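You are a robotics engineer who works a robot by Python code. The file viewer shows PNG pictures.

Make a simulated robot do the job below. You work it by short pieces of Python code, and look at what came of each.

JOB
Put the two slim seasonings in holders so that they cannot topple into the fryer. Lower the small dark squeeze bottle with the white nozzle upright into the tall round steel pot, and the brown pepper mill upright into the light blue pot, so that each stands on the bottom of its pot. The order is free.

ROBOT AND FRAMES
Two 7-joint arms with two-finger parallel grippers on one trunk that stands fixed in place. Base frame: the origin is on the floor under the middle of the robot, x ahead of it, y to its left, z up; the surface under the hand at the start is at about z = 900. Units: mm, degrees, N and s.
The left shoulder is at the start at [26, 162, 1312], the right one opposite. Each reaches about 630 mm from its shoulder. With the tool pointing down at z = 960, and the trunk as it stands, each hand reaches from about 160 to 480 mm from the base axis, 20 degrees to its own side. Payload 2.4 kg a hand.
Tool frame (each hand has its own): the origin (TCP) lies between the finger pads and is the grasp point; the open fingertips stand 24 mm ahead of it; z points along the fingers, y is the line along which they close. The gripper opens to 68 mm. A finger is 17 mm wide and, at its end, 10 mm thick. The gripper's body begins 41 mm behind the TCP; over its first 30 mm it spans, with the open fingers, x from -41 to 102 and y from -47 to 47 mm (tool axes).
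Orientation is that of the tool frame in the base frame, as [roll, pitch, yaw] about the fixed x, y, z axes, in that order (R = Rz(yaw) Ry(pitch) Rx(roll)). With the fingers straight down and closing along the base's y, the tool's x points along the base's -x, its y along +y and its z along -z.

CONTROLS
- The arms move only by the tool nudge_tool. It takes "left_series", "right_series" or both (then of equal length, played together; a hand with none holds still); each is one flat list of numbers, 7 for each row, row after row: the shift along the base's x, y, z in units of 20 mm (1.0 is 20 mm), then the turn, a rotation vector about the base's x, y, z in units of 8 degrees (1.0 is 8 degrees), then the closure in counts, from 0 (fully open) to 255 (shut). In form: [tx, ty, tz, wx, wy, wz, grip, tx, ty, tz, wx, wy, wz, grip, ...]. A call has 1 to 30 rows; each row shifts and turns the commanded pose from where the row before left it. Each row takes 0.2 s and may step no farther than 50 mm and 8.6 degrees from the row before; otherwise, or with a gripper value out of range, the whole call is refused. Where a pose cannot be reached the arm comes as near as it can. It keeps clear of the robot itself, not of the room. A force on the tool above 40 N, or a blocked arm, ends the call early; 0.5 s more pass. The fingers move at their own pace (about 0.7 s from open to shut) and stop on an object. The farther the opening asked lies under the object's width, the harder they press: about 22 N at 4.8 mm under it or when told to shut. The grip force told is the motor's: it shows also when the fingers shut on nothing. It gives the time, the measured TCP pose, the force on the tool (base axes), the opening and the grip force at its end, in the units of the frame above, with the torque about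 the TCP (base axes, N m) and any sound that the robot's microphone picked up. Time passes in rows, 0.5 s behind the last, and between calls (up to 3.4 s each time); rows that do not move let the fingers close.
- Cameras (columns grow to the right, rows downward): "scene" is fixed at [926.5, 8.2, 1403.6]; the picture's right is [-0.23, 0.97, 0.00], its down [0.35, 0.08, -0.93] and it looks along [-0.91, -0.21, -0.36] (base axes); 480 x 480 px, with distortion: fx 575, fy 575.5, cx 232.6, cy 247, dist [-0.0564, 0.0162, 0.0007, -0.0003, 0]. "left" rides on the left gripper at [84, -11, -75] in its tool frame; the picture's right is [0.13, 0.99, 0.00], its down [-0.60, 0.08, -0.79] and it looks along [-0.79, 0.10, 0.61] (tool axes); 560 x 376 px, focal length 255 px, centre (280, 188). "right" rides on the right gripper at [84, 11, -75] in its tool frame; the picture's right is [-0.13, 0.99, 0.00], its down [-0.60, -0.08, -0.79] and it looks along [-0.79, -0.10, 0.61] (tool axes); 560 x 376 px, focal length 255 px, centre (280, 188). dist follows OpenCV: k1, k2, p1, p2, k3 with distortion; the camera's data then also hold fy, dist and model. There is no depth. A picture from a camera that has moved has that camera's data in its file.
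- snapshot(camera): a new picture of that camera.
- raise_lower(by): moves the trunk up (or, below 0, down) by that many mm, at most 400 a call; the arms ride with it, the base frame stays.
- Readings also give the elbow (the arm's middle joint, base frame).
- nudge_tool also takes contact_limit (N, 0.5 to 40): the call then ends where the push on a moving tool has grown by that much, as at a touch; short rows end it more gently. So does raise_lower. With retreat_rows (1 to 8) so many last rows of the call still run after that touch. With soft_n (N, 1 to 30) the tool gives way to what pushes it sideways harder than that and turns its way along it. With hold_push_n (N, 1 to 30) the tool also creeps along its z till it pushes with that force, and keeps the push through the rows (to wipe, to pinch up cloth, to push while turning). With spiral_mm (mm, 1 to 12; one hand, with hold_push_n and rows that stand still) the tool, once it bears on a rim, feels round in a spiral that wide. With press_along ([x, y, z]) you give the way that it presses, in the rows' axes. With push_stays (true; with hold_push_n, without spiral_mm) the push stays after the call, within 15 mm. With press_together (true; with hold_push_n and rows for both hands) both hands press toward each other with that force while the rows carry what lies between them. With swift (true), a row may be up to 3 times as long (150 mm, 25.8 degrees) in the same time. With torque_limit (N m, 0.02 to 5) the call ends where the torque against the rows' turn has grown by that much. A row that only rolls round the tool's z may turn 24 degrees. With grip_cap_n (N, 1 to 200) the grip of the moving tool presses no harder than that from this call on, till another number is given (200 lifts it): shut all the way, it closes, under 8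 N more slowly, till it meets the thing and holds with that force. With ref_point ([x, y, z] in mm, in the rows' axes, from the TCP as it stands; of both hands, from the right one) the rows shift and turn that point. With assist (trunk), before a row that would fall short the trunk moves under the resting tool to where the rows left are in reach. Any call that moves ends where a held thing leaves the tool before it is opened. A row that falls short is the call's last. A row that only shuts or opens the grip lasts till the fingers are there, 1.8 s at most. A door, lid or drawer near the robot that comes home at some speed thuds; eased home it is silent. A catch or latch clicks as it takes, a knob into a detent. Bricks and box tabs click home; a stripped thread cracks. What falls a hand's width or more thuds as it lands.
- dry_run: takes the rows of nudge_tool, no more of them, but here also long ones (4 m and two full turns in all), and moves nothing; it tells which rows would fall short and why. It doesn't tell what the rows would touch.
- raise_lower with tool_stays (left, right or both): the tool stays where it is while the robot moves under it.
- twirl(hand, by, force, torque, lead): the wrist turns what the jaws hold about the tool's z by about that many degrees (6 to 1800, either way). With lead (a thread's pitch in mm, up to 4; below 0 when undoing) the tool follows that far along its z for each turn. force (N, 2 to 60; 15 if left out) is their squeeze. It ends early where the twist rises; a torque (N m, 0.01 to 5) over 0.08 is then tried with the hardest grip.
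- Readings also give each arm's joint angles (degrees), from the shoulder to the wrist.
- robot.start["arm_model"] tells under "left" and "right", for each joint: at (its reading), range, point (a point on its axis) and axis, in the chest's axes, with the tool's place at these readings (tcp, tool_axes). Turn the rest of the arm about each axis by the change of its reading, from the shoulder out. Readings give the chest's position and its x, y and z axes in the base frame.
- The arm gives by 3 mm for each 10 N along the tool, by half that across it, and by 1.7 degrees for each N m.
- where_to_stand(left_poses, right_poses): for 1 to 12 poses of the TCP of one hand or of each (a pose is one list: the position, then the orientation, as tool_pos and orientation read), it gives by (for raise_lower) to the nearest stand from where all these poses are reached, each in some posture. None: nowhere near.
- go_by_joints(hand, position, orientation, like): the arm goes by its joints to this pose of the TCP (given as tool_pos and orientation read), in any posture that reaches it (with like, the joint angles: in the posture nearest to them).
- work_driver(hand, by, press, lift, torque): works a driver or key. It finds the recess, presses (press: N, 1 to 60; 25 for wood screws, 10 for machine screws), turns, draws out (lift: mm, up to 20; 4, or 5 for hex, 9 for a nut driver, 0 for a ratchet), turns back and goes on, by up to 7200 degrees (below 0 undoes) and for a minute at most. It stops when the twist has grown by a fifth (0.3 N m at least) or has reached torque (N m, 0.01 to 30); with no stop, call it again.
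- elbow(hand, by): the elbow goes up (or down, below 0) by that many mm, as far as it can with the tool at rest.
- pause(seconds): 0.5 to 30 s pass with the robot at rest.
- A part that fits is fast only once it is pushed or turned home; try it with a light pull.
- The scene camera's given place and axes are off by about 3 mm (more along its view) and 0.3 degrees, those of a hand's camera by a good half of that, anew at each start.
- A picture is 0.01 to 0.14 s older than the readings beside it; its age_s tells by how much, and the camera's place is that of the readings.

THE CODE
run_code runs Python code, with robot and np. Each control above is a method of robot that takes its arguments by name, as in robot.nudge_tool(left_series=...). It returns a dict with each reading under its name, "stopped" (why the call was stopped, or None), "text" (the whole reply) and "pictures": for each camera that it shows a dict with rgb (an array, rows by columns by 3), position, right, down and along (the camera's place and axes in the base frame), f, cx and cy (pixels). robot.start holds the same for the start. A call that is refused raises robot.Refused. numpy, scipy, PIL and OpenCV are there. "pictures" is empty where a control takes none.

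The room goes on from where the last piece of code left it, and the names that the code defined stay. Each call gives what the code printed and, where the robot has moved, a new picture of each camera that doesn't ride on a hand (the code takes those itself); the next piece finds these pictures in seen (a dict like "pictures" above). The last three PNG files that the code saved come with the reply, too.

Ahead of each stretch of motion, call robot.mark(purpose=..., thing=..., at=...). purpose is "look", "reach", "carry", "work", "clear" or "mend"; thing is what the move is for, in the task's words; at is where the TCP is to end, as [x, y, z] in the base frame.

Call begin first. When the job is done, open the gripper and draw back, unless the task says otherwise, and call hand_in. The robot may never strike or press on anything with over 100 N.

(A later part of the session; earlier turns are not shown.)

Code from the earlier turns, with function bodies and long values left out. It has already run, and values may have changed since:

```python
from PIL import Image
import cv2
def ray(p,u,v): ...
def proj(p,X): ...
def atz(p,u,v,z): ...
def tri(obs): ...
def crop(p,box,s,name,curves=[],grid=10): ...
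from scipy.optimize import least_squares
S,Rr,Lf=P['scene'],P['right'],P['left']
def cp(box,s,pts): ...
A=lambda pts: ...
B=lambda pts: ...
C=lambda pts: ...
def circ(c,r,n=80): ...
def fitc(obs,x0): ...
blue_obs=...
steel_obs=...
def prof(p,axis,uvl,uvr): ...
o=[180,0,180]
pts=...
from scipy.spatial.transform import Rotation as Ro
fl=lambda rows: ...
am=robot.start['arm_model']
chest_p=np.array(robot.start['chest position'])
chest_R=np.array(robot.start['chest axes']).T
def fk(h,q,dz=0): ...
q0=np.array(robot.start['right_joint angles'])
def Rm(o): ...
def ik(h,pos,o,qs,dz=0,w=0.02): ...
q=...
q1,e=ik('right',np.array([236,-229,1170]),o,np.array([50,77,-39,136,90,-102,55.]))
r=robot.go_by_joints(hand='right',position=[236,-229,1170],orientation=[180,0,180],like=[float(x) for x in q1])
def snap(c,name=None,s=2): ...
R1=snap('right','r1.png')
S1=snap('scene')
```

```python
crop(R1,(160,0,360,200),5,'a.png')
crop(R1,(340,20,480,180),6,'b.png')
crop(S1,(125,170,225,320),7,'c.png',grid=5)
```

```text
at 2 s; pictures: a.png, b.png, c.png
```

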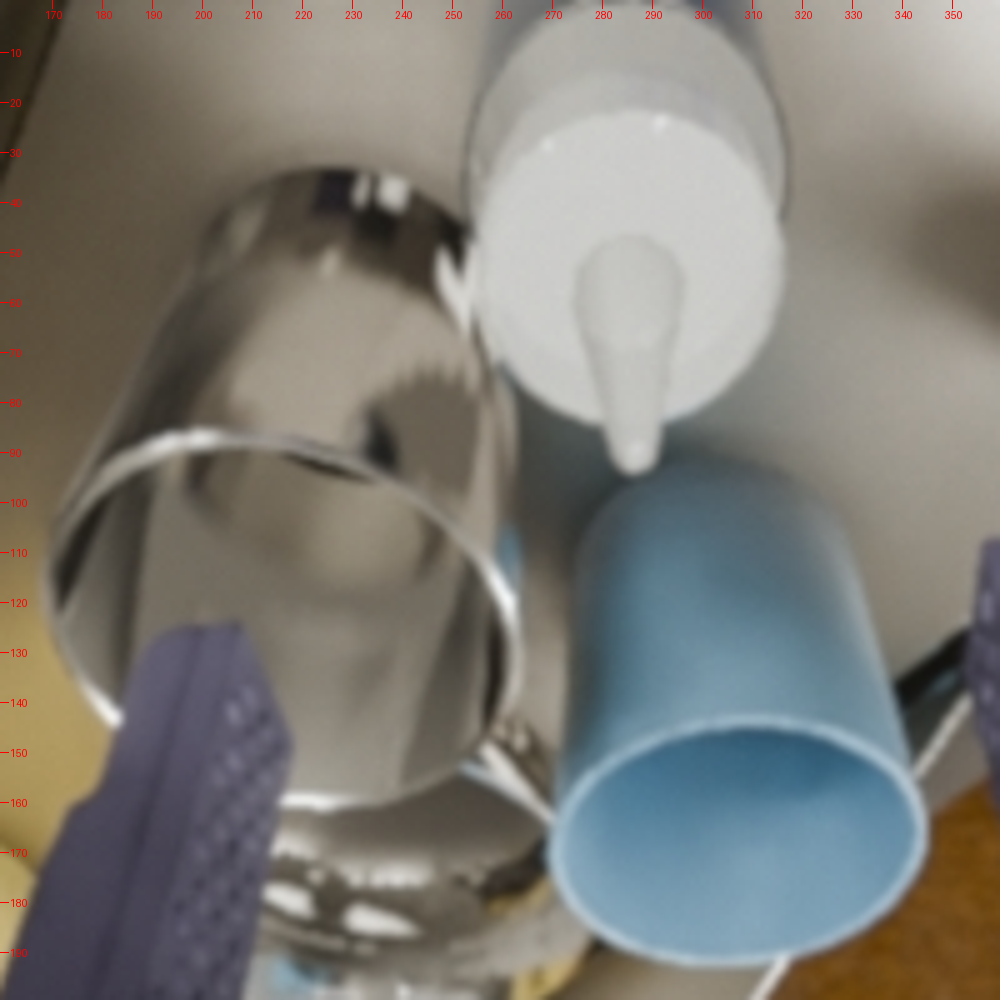

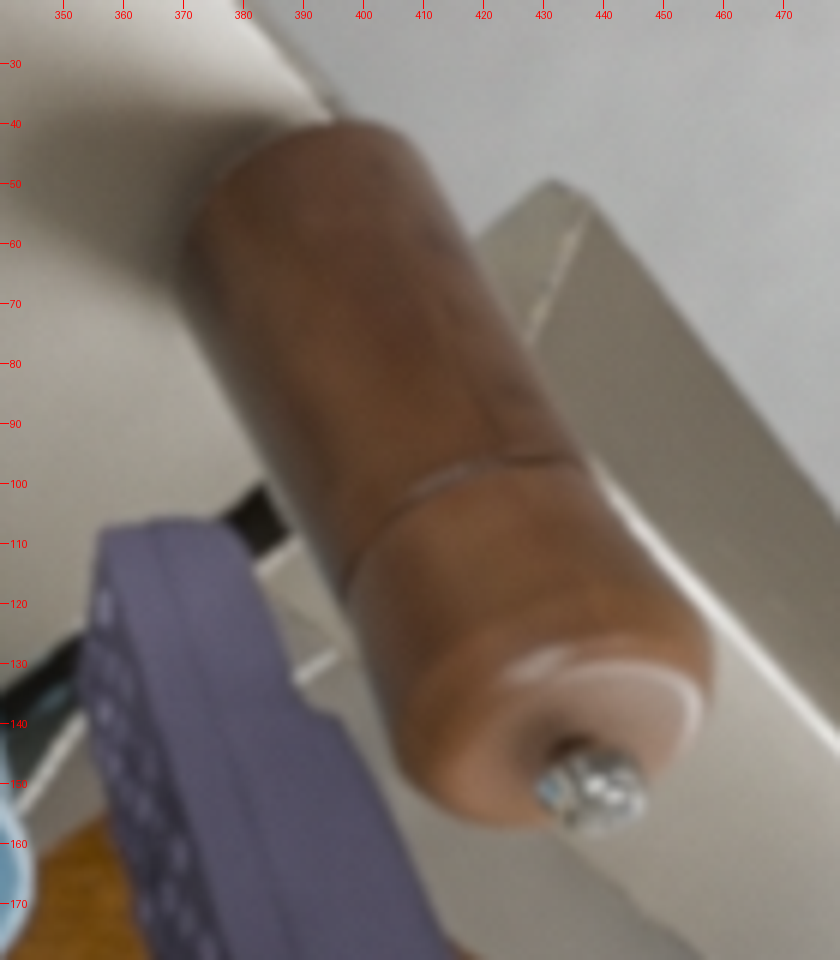

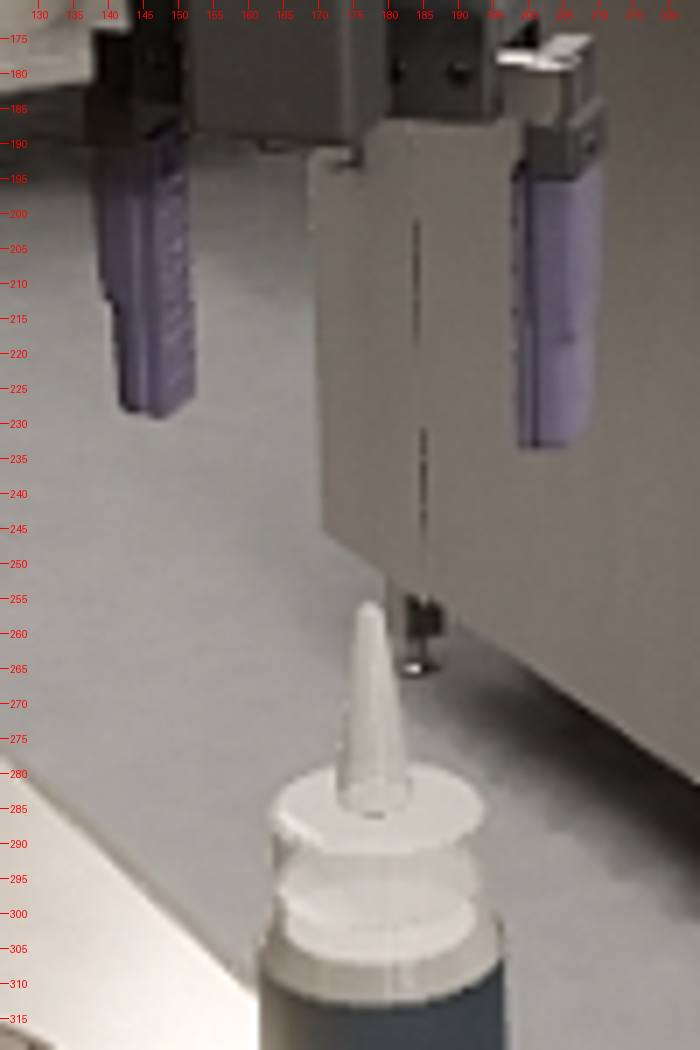

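```python
D=lambda pts:cp((160,0),5,pts);E=lambda pts:cp((340,20),6,pts);F=lambda pts:cp((125,170),7,pts);G=lambda pts:cp((150,245),12,pts)
def adj(p,x):
    q=dict(p);R=Ro.from_rotvec(np.radians(x[3:6])).as_matrix()
    q['position']=np.array(p['position'])+x[:3]
    for k in('right','down','along'):q[k]=R@np.array(p[k])
    return q
views={'S':(S,0),'R0':(Rr,1),'L':(Lf,2),'R1':(R1,1)}
pt_obs={'knob':[('S',A([(878,344)])[0]),('R0',B([(1094,365)])[0]),('L',C([(1048,25)])[0]),('R1',E([(592,792)])[0])],
 'noz':[('S',G([(335,146)])[0]),('R0',B([(615,45)])[0]),('R1',D([(634,452)])[0])]}
ci_obs={'blue':[('S',blue_obs[0][1]),('R0',blue_obs[1][1]),('L',blue_obs[2][1]),('R1',D([(548,850),(575,790),(650,735),(750,714),(850,735),(910,780),(928,835),(895,905),(810,953),(715,968),(620,948),(565,900)]))],
 'steel':[('S',steel_obs[0][1]),('R0',steel_obs[1][1]),('R1',D([(46,570),(65,505),(120,452),(205,428),(310,440),(410,485),(490,560),(522,640),(505,725),(400,802),(320,811),(100,718),(58,640)]))],
 'cap':[('S',G([(165,492),(200,442),(270,414),(420,412),(500,440),(531,483),(490,535),(350,564),(230,548)])),('R1',D([(476,270),(500,185),(560,128),(640,109),(720,135),(770,200),(784,265),(760,350),(700,408),(575,418),(505,355)]))]}
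known=[('S',np.array(robot.start['right_tool_pos'])+[0,-39,-24],(111,111)),('S',np.array(robot.start['right_tool_pos'])+[0,39,-24],(168.7,112.7)),
 ('S',np.array(robot.start['left_tool_pos'])+[0,-39,-24],(257.5,121.3)),('S',np.array(robot.start['left_tool_pos'])+[0,39,-24],(333.2,123.8)),
 ('S',np.array([236.4,-229-39,1170.4-24]),F([(153,408)])[0]),('S',np.array([236.4,-229+39,1170.4-24]),F([(552,440)])[0])]
init={'knob':[339,-97,1074],'noz':[236,-229,1110],'blue':[413,-220,1019,50],'steel':[320,-311,1029,50],'cap':[236,-229,1066,21]}
def ba():
    names=list(init);x0=np.r_[np.zeros(18),np.concatenate([init[n] for n in names])]
    def unpack(x):
        o={};i=18
        for n in names:o[n]=x[i:i+len(init[n])];i+=len(init[n])
        return {k:adj(p,x[6*j:6*j+6]) for k,(p,j) in views.items()},o
    def f(x):
        V,O=unpack(x);r=list(x[:18]/np.r_[[4,3,3,.3,.3,.3],[1.8]*3,[.2]*3,[1.8]*3,[.2]*3])
        for n,ob in pt_obs.items():
            for v,uv in ob:r+=list((proj(V[v],O[n])[0]-uv)/.7)
        for n,ob in ci_obs.items():
            c=O[n]
            for v,ps in ob:
                sc=V[v]['f']/np.linalg.norm(V[v]['position']-c[:3])
                r+=[(np.hypot(*(atz(V[v],a,b_,c[2])[:2]-c[:2]))-c[3])*sc/1.2 for a,b_ in ps]
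        for v,X,uv in known:r+=list((proj(V[v],X)[0]-uv)/1.)
        r+=list((O['noz'][:2]-O['cap'][:2])/.5)
        return np.array(r)
    s=least_squares(f,x0,diff_step=None);V,O=unpack(s.x)
    print('rms',np.sqrt(np.mean(s.fun**2)));print(np.round(s.x[:18].reshape(3,6),2))
    for n in O:print(n,np.round(O[n],1))
    return s.x,V,O
xb,V,O=ba()
Sa=V['S']
for n,l,r_ in [('tip',(325,130),(345,130)),('captop',(165,492),(531,483)),('capbot',(172,625),(526,612)),('shoulder',(143,735),(566,715))]:
    print(n,prof(Sa,O['cap'][:2],*G([l,r_])))
print('mill base',atz(Sa,*A([(866,880)])[0],900),'bottle base',atz(Sa,*A([(580,617)])[0],900),'steel',atz(Sa,*A([(230,772)])[0],900))
```

```text
rms 0.4500107194833241
[[-2.74 -0.1  -2.4   0.12  0.06 -0.26]
 [ 1.78 -0.81  0.93  0.03 -0.17 -0.15]
 [-1.69  1.01 -0.    0.03  0.07  0.07]]
knob [ 339.5  -95.6 1074.4]
noz [ 237.4 -226.9 1108.6]
blue [ 413.4 -217.7 1019.7   50.4]
steel [ 321.4 -309.1 1030.3   49.9]
cap [ 237.5 -226.9 1067.1   21.1]
tip (array([ 237.6, -226.9, 1110.8]), np.float64(2.2))
captop (array([ 238.1, -226.6, 1066.8]), np.float64(41.9))
capbot (array([ 238.2, -227. , 1050.1]), np.float64(40.9))
shoulder (array([ 238.4, -226.7, 1036.5]), np.float64(49.2))
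mill base [364.487386   -90.44914744 900.        ] bottle base [ 253.36052789 -218.2265095   900.        ] steel [ 363.25206023 -304.99155256  900.        ]
at 2 s; pictures: none, as the robot has not moved
```

```python
def path(wps,n,rad=0):
    w=[np.array(x,float) for x in wps];Q=[w[0]]
    for i in range(1,len(w)-1):
        a,b_,c=w[i-1],w[i],w[i+1];rr=rad[i-1] if np.ndim(rad) else rad
        p0=b_+(a-b_)/np.linalg.norm(a-b_)*min(rr,np.linalg.norm(a-b_)/2);p1=b_+(c-b_)/np.linalg.norm(c-b_)*min(rr,np.linalg.norm(c-b_)/2)
        Q+=[(1-t)**2*p0+2*t*(1-t)*b_+t*t*p1 for t in np.linspace(0,1,20)]
    Q=np.array(Q+[w[-1]]);s=np.r_[0,np.cumsum(np.linalg.norm(np.diff(Q,axis=0),axis=1))]
    u=(1-np.cos(np.pi*np.arange(n+1)/n))/2*s[-1]
    return np.array([np.interp(u,s,Q[:,k]) for k in range(3)]).T
def torows(X,g):
    d=np.diff(X,axis=0)/20;g=np.broadcast_to(g,len(d))
    return [list(a)+[0,0,0,b_] for a,b_ in zip(d,g)]
def show(r,h='right'):
    print('stopped',r['stopped'],{k[len(h)+1:]:v for k,v in r.items() if k.startswith(h)},[l for l in r['text'].split('\n') if 'sound' in l or 'short' in l])
cur=np.array(r['right_tool_pos'])
pl=np.array([cur,[237.5,-227,1074],[237.5,-227,1228],[321.4,-309.1,1228],[321.4,-309.1,1076],[321.4,-309.1,1165]])
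print(robot.dry_run(right_series=fl(torows(pl,0)))['text'])
rows=torows(path([cur,[237.6,-227,1135],[237.6,-227,1074]],7,20),0)+[[0]*6+[0],[0]*6+[255]]
r=robot.nudge_tool(right_series=fl(rows));show(r)
R2=snap('right','r2.png');S2=snap('scene');crop(S2,(120,220,240,400),5,'a.png')
```

```text
every row is in reach
stopped None {'tool_pos': [236.9, -226.9, 1071.7], 'orientation': [179.8, -0.2, -179.9], 'wrist_force': [-0.6, -0.7, 0.7], 'mean force': [0.14, 0.03, 0.09], 'wrist_torque': [-0.1, -0.03, 0.03], 'finger_gap': 48.9, 'grasp_force': 22.1, 'joint angles': [37.6, 75.8, -51.8, 134.3, 71.6, -87.8, 54.6], 'elbow': [86.0, -390.1, 1257.9], "joints allow a turn about the tool's z of": [120.0, -220.0]} []
at 5 s; pictures: scene, r2.png, a.png
```

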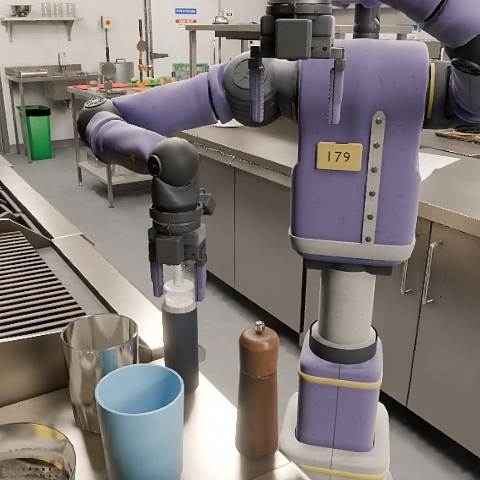

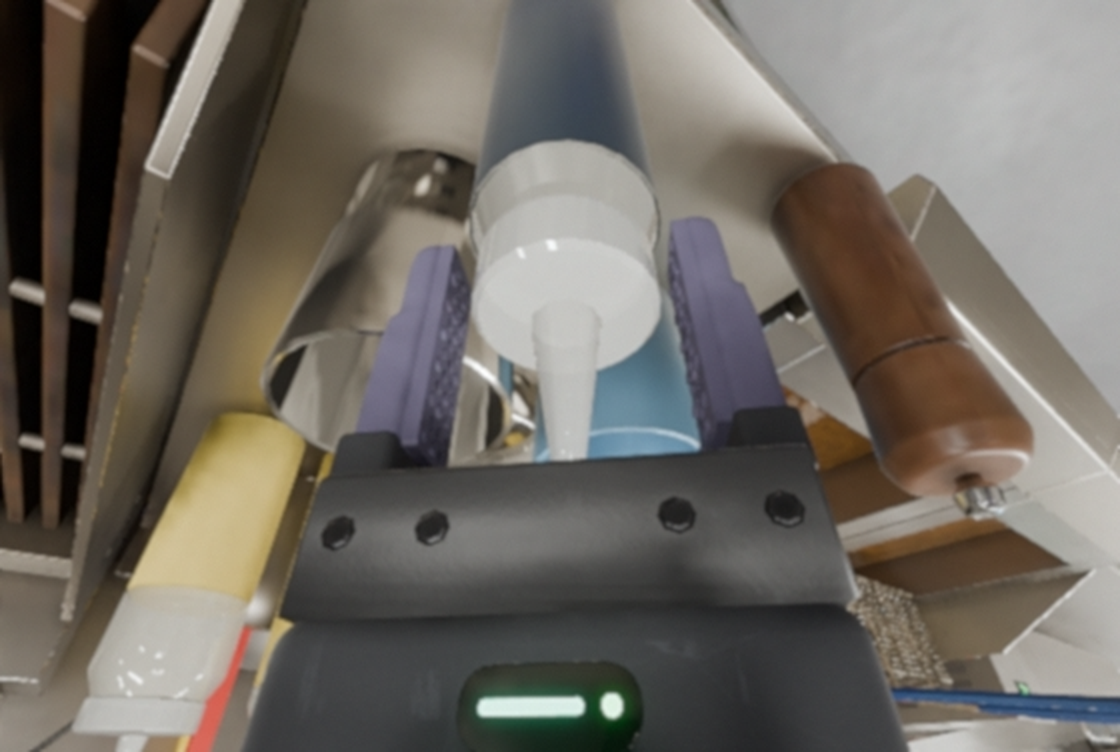

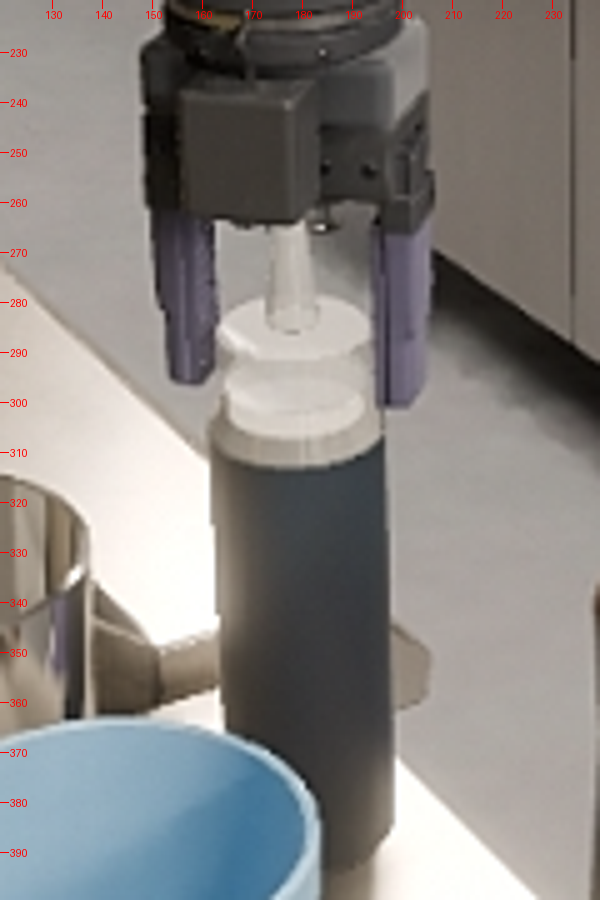

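```python
gb=np.array(r['right_tool_pos'])
robot.mark(purpose='carry',thing='small dark squeeze bottle',at=[321,-309,1076])
r=robot.nudge_tool(right_series=fl([[0,0,.15,0,0,0,255],[0,0,.3,0,0,0,255]]));show(r)
R3=snap('right','r3.png')
def shift(p,q,box=(250,110,320,215)):
    g=lambda a:cv2.GaussianBlur(cv2.cvtColor(a['rgb'],cv2.COLOR_RGB2GRAY).astype(np.float32),(0,0),1)[box[1]:box[3],box[0]:box[2]]
    cc,W=cv2.findTransformECC(g(p),g(q),np.eye(2,3,dtype=np.float32),cv2.MOTION_TRANSLATION);return round(cc,3),np.round(W[:,2],2)
bx=(255,60,315,170)
print(shift(R2,R3,bx))
for i in range(3):
    rr=robot.snapshot(camera='right');print(rr.get('time_s'),rr.get('right_wrist_force'),rr.get('right_finger_gap'),shift(R2,rr['pictures']['right'],bx))
```

```text
stopped None {'tool_pos': [236.7, -226.9, 1081.0], 'orientation': [179.7, -0.3, -179.9], 'wrist_force': [-0.2, 0.4, -2.9], 'wrist_torque': [0.01, -0.01, 0.01], 'finger_gap': 48.9, 'grasp_force': 21.5, 'joint angles': [38.8, 76.2, -50.7, 135.0, 73.6, -89.0, 54.7], 'elbow': [86.7, -390.0, 1259.5], "joints allow a turn about the tool's z of": [120.0, -220.0]} []
(1.0, array([ 0.03, -0.  ], dtype=float32))
None None None (1.0, array([ 0.05, -0.  ], dtype=float32))
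None None None (1.0, array([0.04, 0.  ], dtype=float32))
None None None (1.0, array([0.05, 0.  ], dtype=float32))
at 6 s; pictures: scene, r3.png
```

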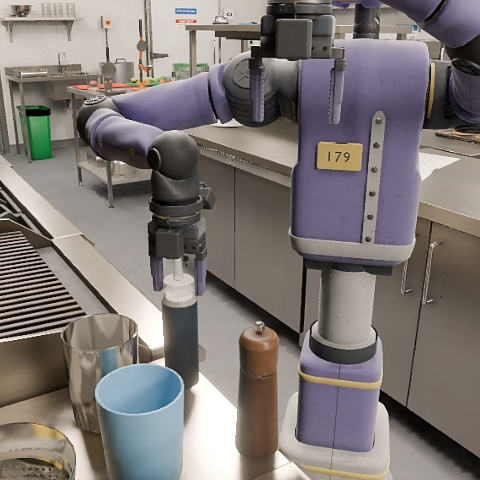

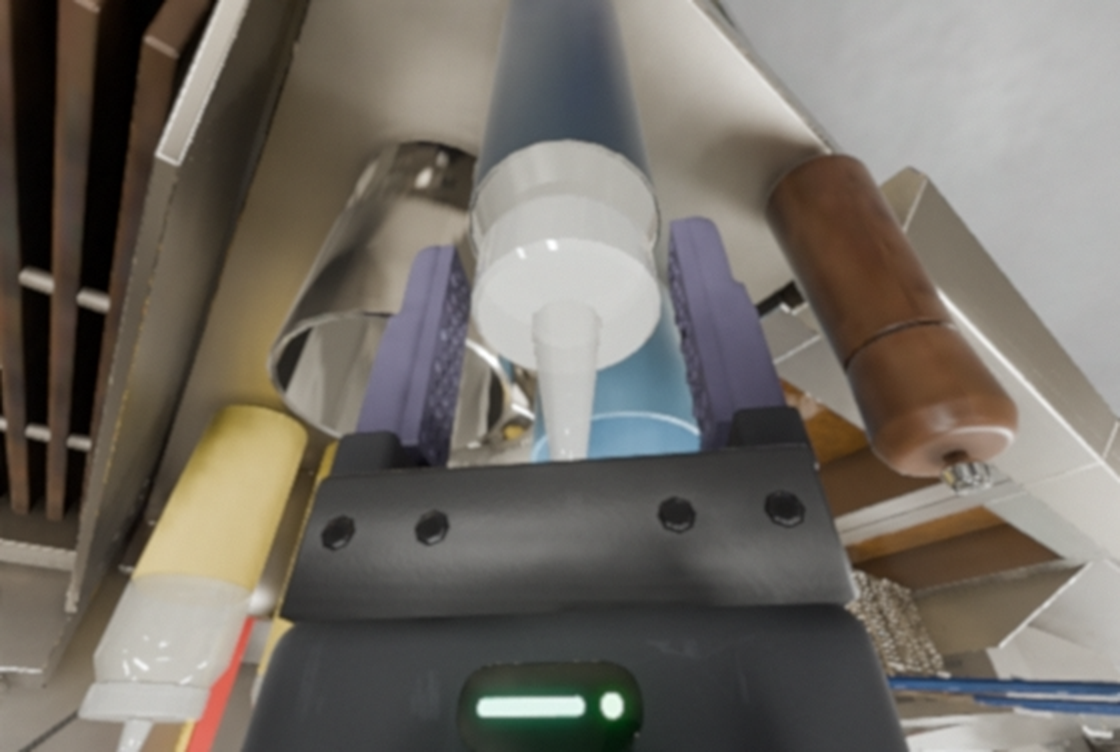

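```python
cur=np.array(r['right_tool_pos'])
rows=torows(path([cur,[238,-228,1226],[320.8,-309.1,1224]],14,35),255)
r=robot.nudge_tool(right_series=fl(rows));show(r)
R4=snap('right','r4.png');S4=snap('scene');print(shift(R2,R4,bx))
t=np.array(r['right_tool_pos'])
crop(adj(S4,xb[:6]),(30,160,200,400),4,'a.png',[circ(O['steel'][:3],O['steel'][3]),circ(t+[0.6,0,-171.7],25)])
```

```text
stopped None {'tool_pos': [322.9, -309.4, 1224.9], 'orientation': [179.7, -0.3, -179.9], 'wrist_force': [-0.3, -0.6, -3.1], 'wrist_torque': [0.02, 0.02, 0.02], 'finger_gap': 48.9, 'grasp_force': 21.9, 'joint angles': [80.9, 70.8, -57.5, 100.5, 90.8, -112.8, 28.7], 'elbow': [122.8, -381.9, 1307.9], "joints allow a turn about the tool's z of": [140.0, -20.0]} []
(0.984, array([1.04, 0.26], dtype=float32))
at 9 s; pictures: scene, r4.png, a.png
```

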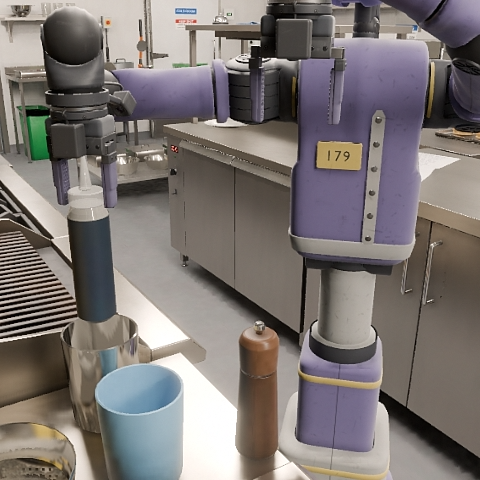

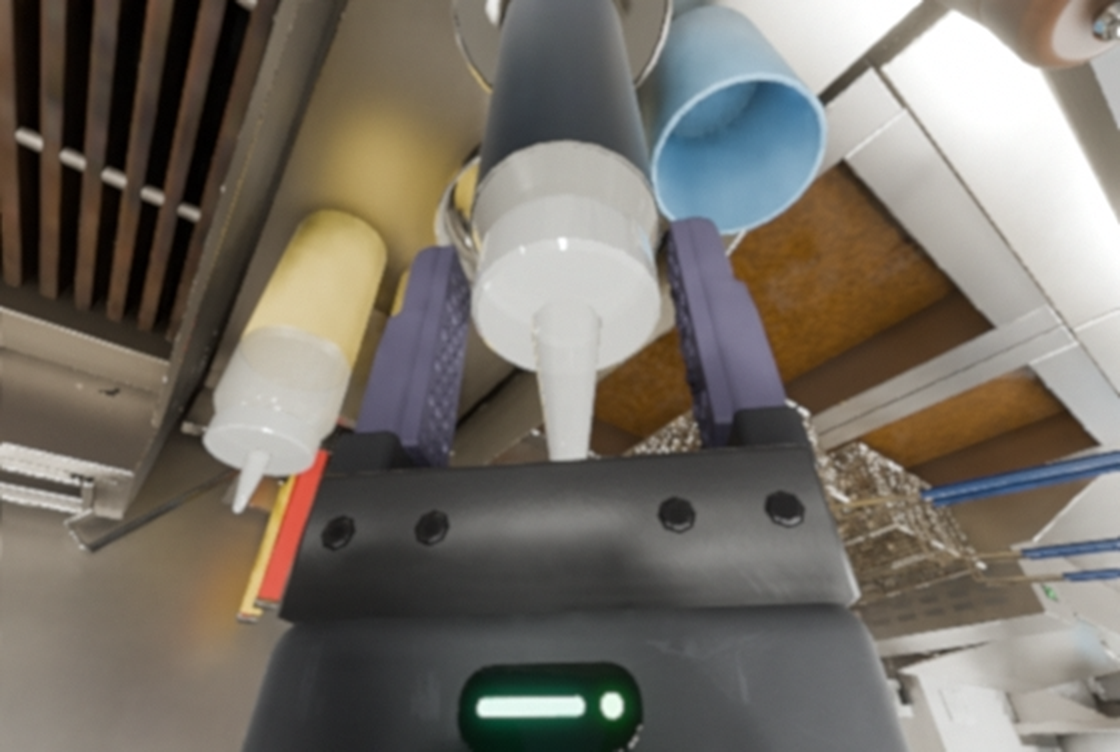

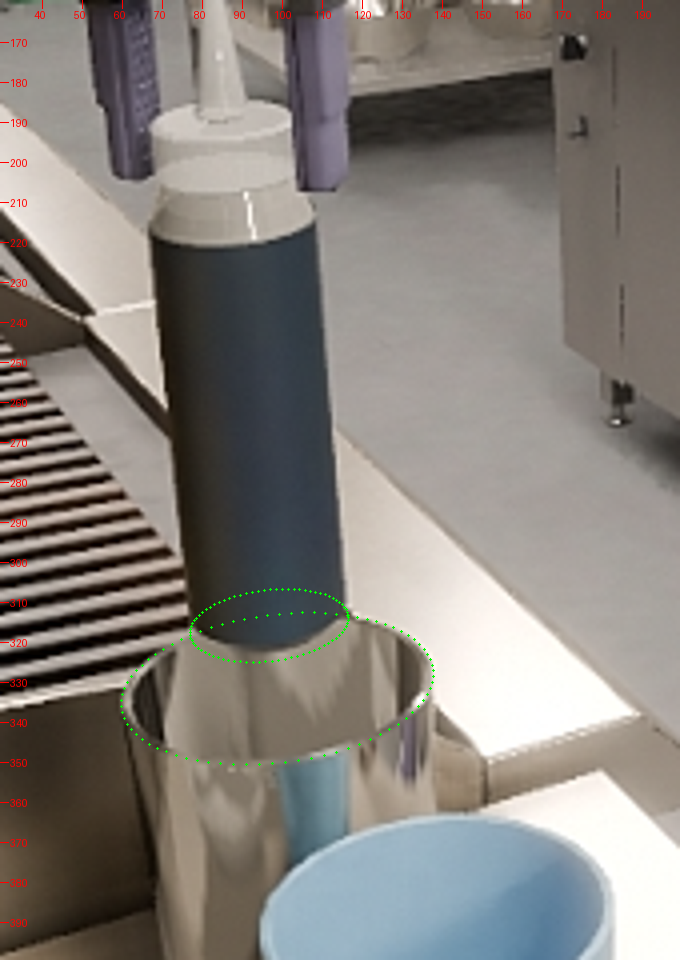

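```python
cur=np.array(r['right_tool_pos'])
r=robot.nudge_tool(right_series=fl(torows(path([cur,[321.5,-309.1,1093]],9),255)));show(r)
if r['stopped'] is None:
    r=robot.nudge_tool(right_series=fl([[0,0,-.2,0,0,0,255]]*2+[[0,0,-.1,0,0,0,255]]*8),contact_limit=3);show(r);print(r['text'])
R5=snap('right','r5.png')
```

```text
stopped None {'tool_pos': [319.3, -309.4, 1092.7], 'orientation': [179.7, -0.3, -179.9], 'wrist_force': [0.8, -0.8, -2.7], 'wrist_torque': [0.04, -0.02, -0.01], 'finger_gap': 48.9, 'grasp_force': 21.6, 'joint angles': [60.6, 73.9, -65.0, 103.2, 81.0, -87.2, 27.6], 'elbow': [109.6, -387.1, 1277.6], "joints allow a turn about the tool's z of": [140.0, -200.0]} []
stopped stopped in row 8 (right hand): the force on the tool changed by as much as was asked; the commanded pose now lies on the row's line, as far along as the tool got {'tool_pos': [320.4, -308.4, 1077.6], 'orientation': [179.7, -0.3, -179.9], 'wrist_force': [-0.8, 0.2, -2.8], 'wrist_torque': [0.02, -0.01, 0.0], 'finger_gap': 48.9, 'grasp_force': 21.8, 'joint angles': [58.6, 73.2, -65.9, 102.2, 79.6, -84.6, 27.4], 'elbow': [109.3, -383.3, 1271.1], "joints allow a turn about the tool's z of": [140.0, -200.0]} []
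time_s: 13.5
left_tool_pos: [322.7, -64.9, 1331.5]
left_orientation: [179.8, 0.0, 179.9]
left_wrist_force: [-0.7, -0.1, -0.2]
left_wrist_torque: [-0.02, 0.02, 0.01]
left_finger_gap: 68.1
left_grasp_force: 0.1
left_joint angles: [110.9, -3.0, -68.7, 67.7, 101.7, -115.3, 77.0]
left_elbow: [245.8, 124.2, 1402.5]
right_tool_pos: [320.4, -308.4, 1077.6]
right_orientation: [179.7, -0.3, -179.9]
right_wrist_force: [-0.8, 0.2, -2.8]
right_wrist_torque: [0.02, -0.01, 0.0]
right_finger_gap: 48.9
right_grasp_force: 21.8
right_joint angles: [58.6, 73.2, -65.9, 102.2, 79.6, -84.6, 27.4]
right_elbow: [109.3, -383.3, 1271.1]
right joints allow a turn about the tool's z of: [140.0, -200.0]
trunk travel left (down, up): [-525.0, 324.0]
chest position: [10.2, -3.9, 1311.4]
chest axes: [[0.9996, 0.0001, -0.0283], [0.0, 1.0, 0.0028], [0.0283, -0.0028, 0.9996]]
stopped in row 8 (right hand): the force on the tool changed by as much as was asked; the commanded pose now lies on the row's line, as far along as the tool got
at 13 s; pictures: scene, r5.png
```

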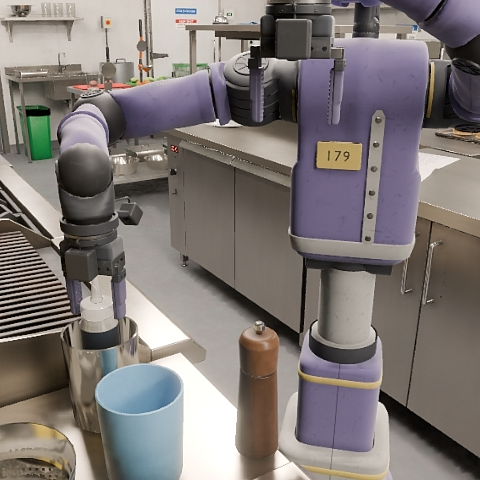

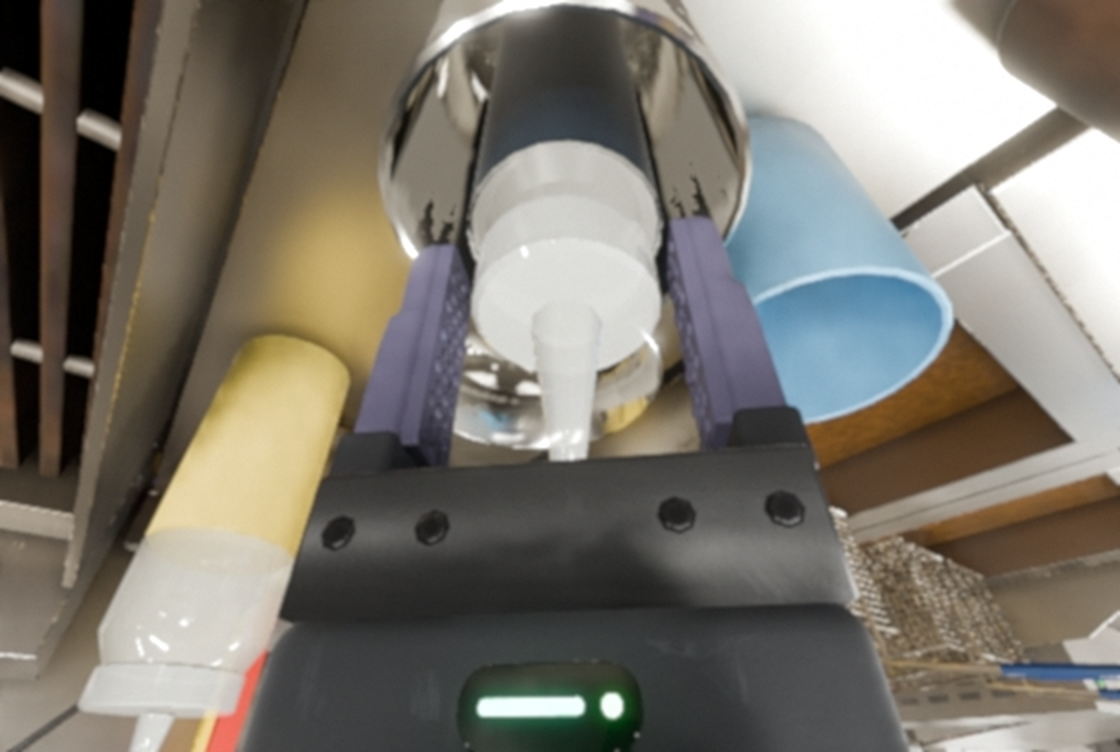

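```python
r=robot.nudge_tool(right_series=fl([[0,0,-.06,0,0,0,255],[0]*6+[255],[0]*6+[255]]));show(r)
fz=r.get('right_mean force',r['right_wrist_force'])[2]
if max(fz,r['right_wrist_force'][2])>-1.3:
    robot.mark(purpose='clear',thing='small dark squeeze bottle',at=[320,-308,1165])
    r=robot.nudge_tool(right_series=[0]*7);show(r)
cur=np.array(r['right_tool_pos'])
pl=np.array([cur,[320.4,-308.4,1168],[339.5,-95.6,1150],[339.5,-95.6,1050],[339.5,-95.6,1195],[413.4,-217.7,1195],[413.4,-217.7,1050],[413.4,-217.7,1170],[300,-230,1220]])
rr_=torows(pl,0)
print(robot.dry_run(right_series=fl(rr_),left_series=fl([[-1,9,-1,0,0,0,0]]+[[0]*7]*(len(rr_)-1)))['text'])
R6=snap('right','r6.png')
```

```text
stopped None {'tool_pos': [320.4, -307.9, 1077.5], 'orientation': [179.8, -0.2, -179.9], 'wrist_force': [0.8, -0.2, -0.4], 'mean force': [0.38, 0.14, -0.62], 'wrist_torque': [-0.07, 0.0, 0.02], 'finger_gap': 48.9, 'grasp_force': 21.9, 'joint angles': [58.6, 73.0, -65.9, 102.1, 79.5, -84.7, 27.5], 'elbow': [109.8, -384.9, 1271.8], "joints allow a turn about the tool's z of": [140.0, -200.0]} []
stopped None {'tool_pos': [320.2, -308.8, 1077.3], 'orientation': [179.7, -0.2, -179.9], 'wrist_force': [0.5, 0.6, -0.7], 'mean force': [-0.07, 0.34, 0.21], 'wrist_torque': [-0.01, -0.05, 0.01], 'finger_gap': 67.9, 'grasp_force': 0.1, 'joint angles': [58.5, 72.9, -65.9, 101.8, 79.5, -84.6, 27.3], 'elbow': [109.8, -384.9, 1271.8], "joints allow a turn about the tool's z of": [140.0, -200.0]} []
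every row is in reach
at 15 s; pictures: scene, r6.png
```

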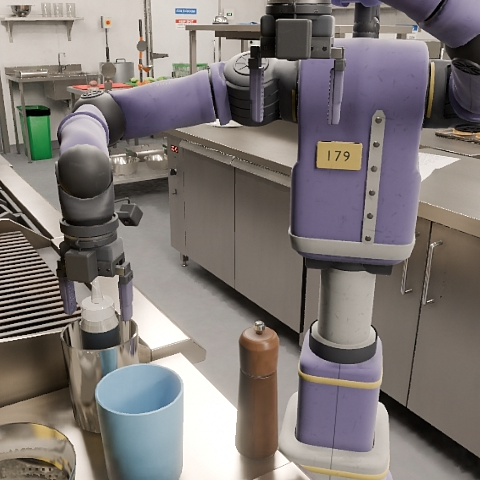

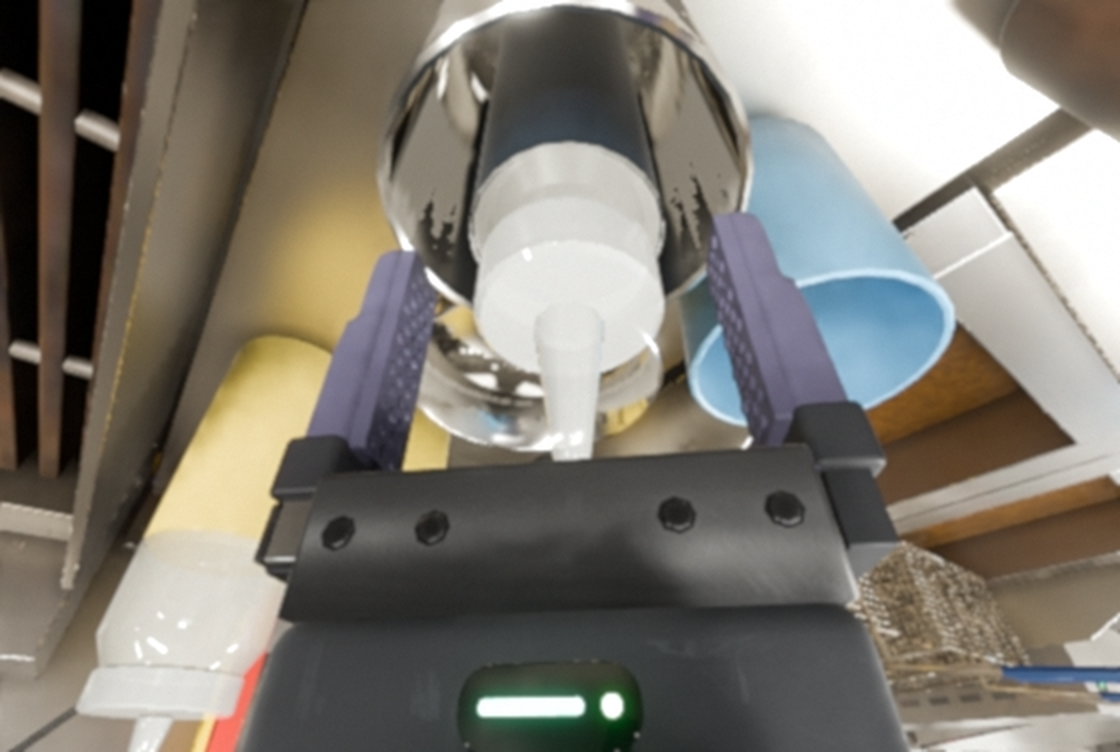

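```python
robot.mark(purpose='reach',thing='brown pepper mill',at=[339.5,-95.6,1050])
n=13
rr_=torows(path([cur,[320.4,-308.4,1170],[339,-95.6,1135]],n,35),0)
lr=torows(path([[0,0,0],[-20,180,-20]],8),0)+[[0]*7]*(n-8)
d=robot.dry_run(right_series=fl(rr_),left_series=fl(lr))['text'];print(d)
if 'every row' in d:
    r=robot.nudge_tool(right_series=fl(rr_),left_series=fl(lr));show(r);show(r,'left')
    R7=snap('right','r7.png');S7=snap('scene')
    k=O['knob']
    cs=[circ([k[0],k[1],1074.4],7),circ([k[0],k[1],1055],24),circ([k[0],k[1],1017],22)]
    crop(adj(R7,xb[6:12]),(210,0,360,150),6,'a.png',cs)
    crop(adj(S7,xb[:6]),(200,230,320,400),6,'b.png',cs)
```

```text
every row is in reach
stopped None {'tool_pos': [338.0, -97.6, 1134.2], 'orientation': [-180.0, 0.1, -180.0], 'wrist_force': [0.4, 0.2, 0.3], 'wrist_torque': [0.02, 0.0, 0.02], 'finger_gap': 67.9, 'grasp_force': 0.1, 'joint angles': [74.5, 37.2, -71.0, 107.8, 79.4, -101.9, 67.3], 'elbow': [224.6, -287.4, 1260.6], "joints allow a turn about the tool's z of": [110.0, -240.0]} []
stopped None {'tool_pos': [298.5, 117.6, 1310.5], 'orientation': [179.9, 0.0, 179.9], 'wrist_force': [-0.7, -0.2, -0.3], 'wrist_torque': [0.0, 0.01, 0.01], 'finger_gap': 68.1, 'grasp_force': 0.0, 'joint angles': [121.8, 42.3, -88.0, 106.5, 118.4, -104.4, 68.3], 'elbow': [191.6, 307.1, 1412.9], "joints allow a turn about the tool's z of": [240.0, -110.0]} []
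at 19 s; pictures: scene, r7.png, a.png, b.png
```

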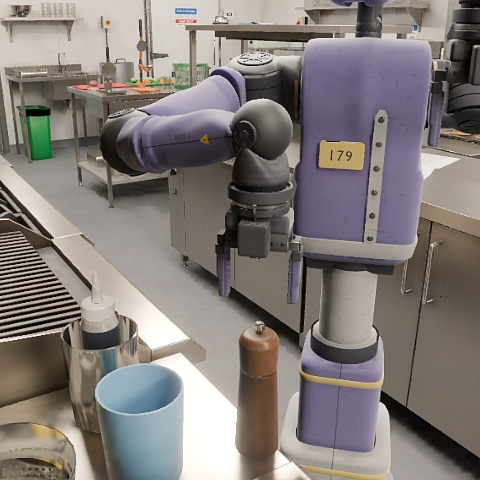

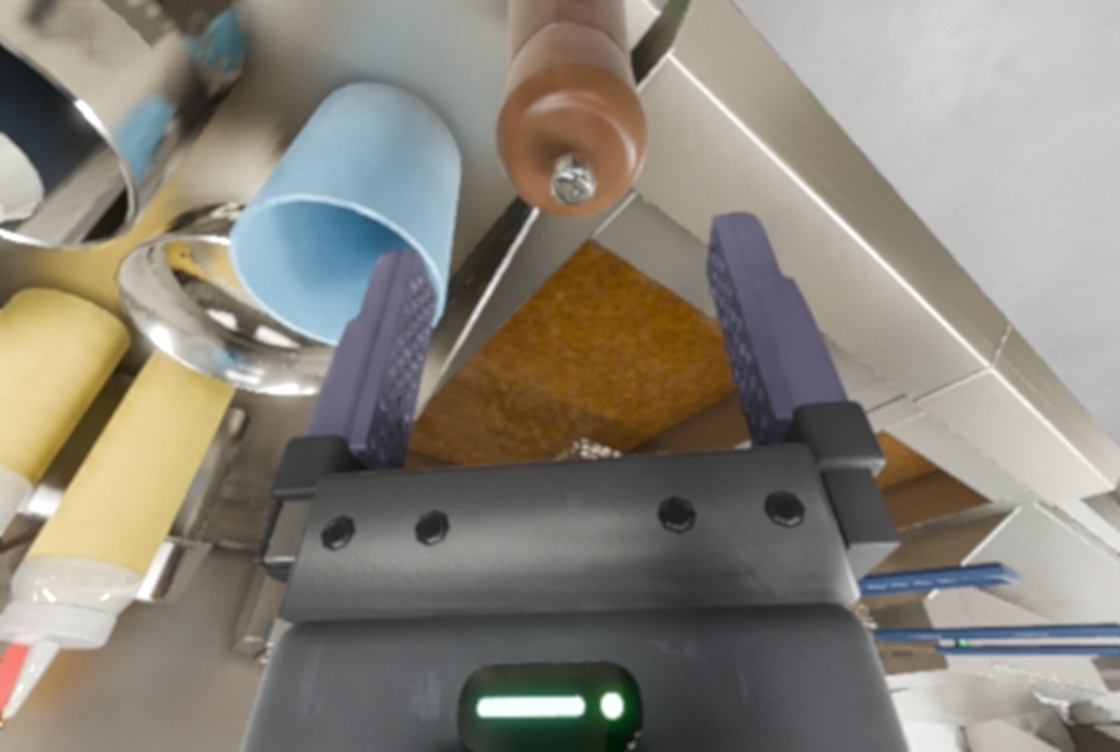

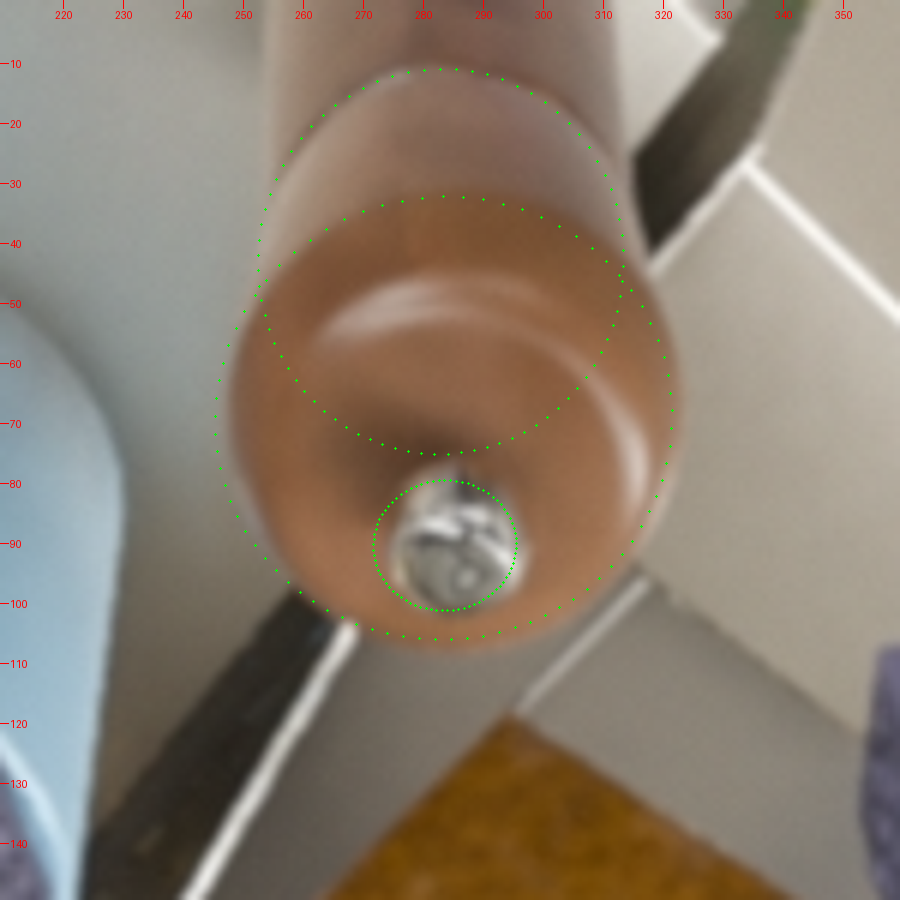

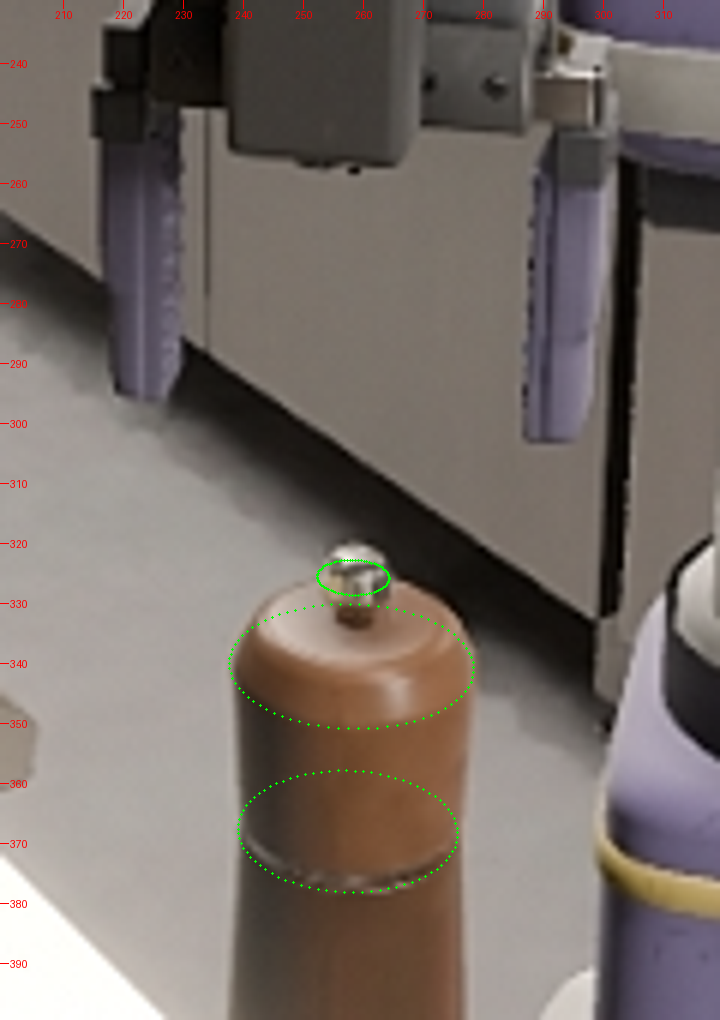

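```python
cur=np.array(r['right_tool_pos'])
rows=torows(path([cur,[340.3,-95,1105],[340.3,-95,1050]],7,15),0)+[[0]*6+[255]]
r=robot.nudge_tool(right_series=fl(rows));show(r)
R8=snap('right','r8.png');S8=snap('scene');crop(S8,(200,280,320,470),5,'a.png')
```

```text
stopped None {'tool_pos': [339.9, -92.5, 1049.4], 'orientation': [180.0, -0.2, 179.9], 'wrist_force': [0.3, 0.6, 0.3], 'wrist_torque': [0.06, 0.06, 0.03], 'finger_gap': 46.6, 'grasp_force': 22.0, 'joint angles': [64.2, 35.4, -76.9, 101.7, 68.0, -91.1, 63.4], 'elbow': [215.6, -279.6, 1223.6], "joints allow a turn about the tool's z of": [120.0, -240.0]} []
at 22 s; pictures: scene, r8.png, a.png
```

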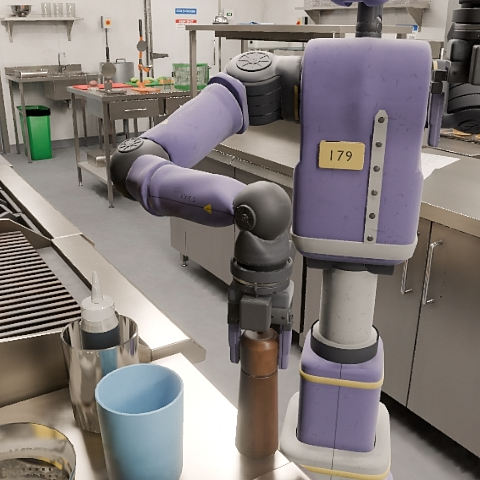

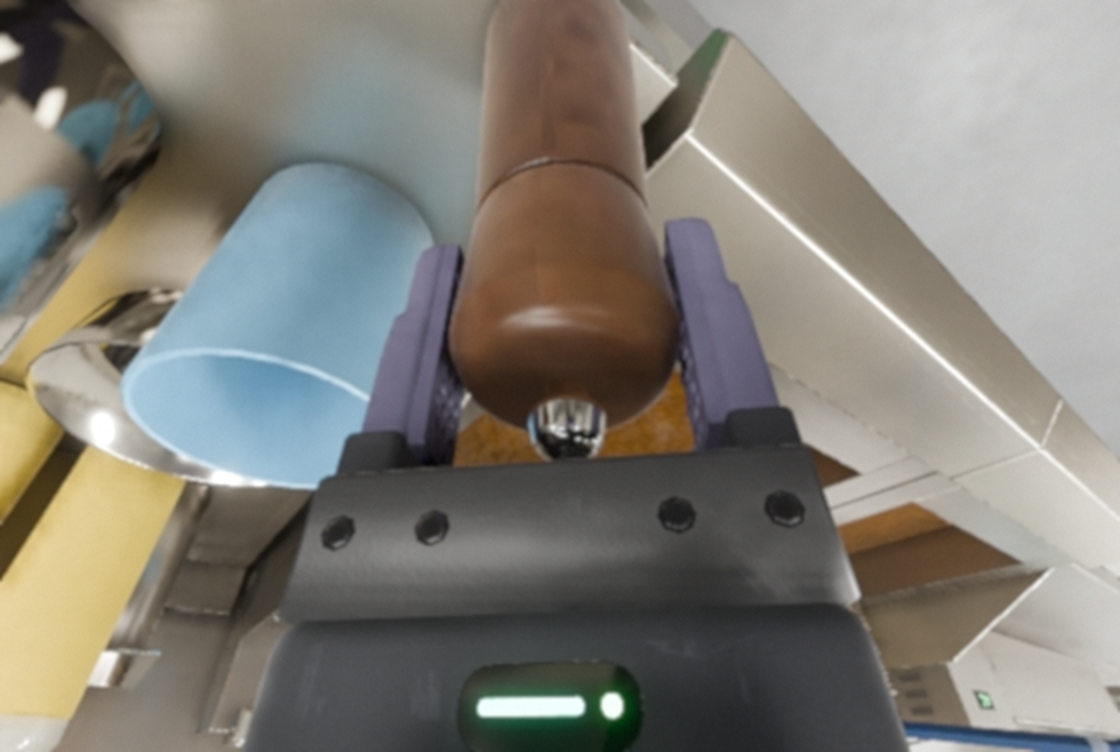

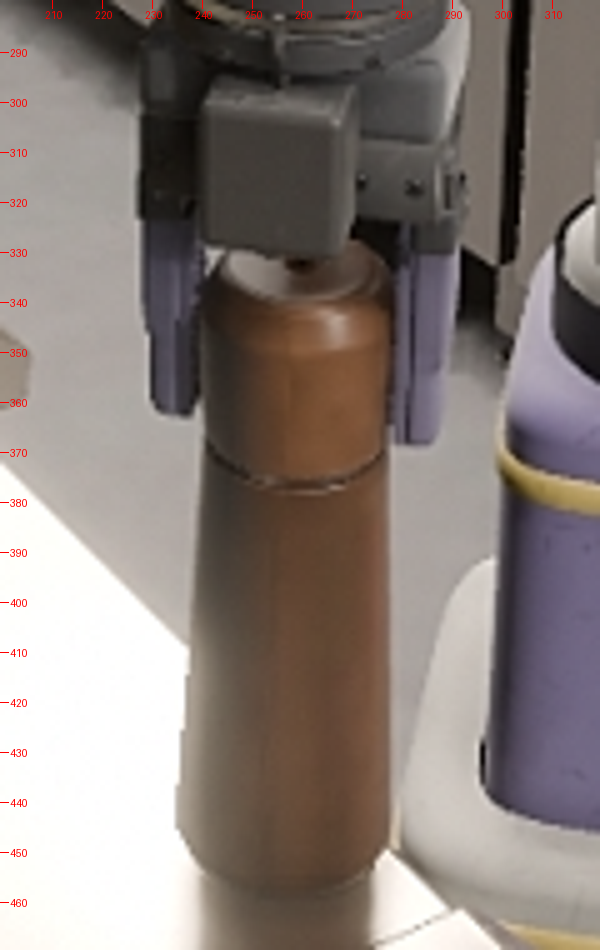

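```python
gm=cur=np.array(r['right_tool_pos'])
robot.mark(purpose='carry',thing='brown pepper mill',at=[413,-218,1055])
rows=torows(path([cur,[342,-97,1196],[412.5,-217,1192]],14,45),255)
r=robot.nudge_tool(right_series=fl(rows));show(r)
R9=snap('right','r9.png');S9=snap('scene');print(shift(R8,R9,(250,70,315,200)))
t=np.array(r['right_tool_pos'])
crop(adj(S9,xb[:6]),(50,190,220,430),4,'a.png',[circ(O['blue'][:3],O['blue'][3]),circ(t+[0.4,0,-149.4],27)])
```

```text
stopped None {'tool_pos': [413.0, -216.5, 1191.0], 'orientation': [-179.9, -0.2, -180.0], 'wrist_force': [-0.3, 0.0, -1.3], 'wrist_torque': [-0.03, -0.01, 0.03], 'finger_gap': 46.6, 'grasp_force': 21.8, 'joint angles': [91.6, 45.4, -78.4, 79.1, 87.9, -101.5, 33.5], 'elbow': [211.2, -315.6, 1317.3], "joints allow a turn about the tool's z of": [140.0, -200.0]} []
(0.91, array([ 1.58, -1.27], dtype=float32))
at 26 s; pictures: scene, r9.png, a.png
```

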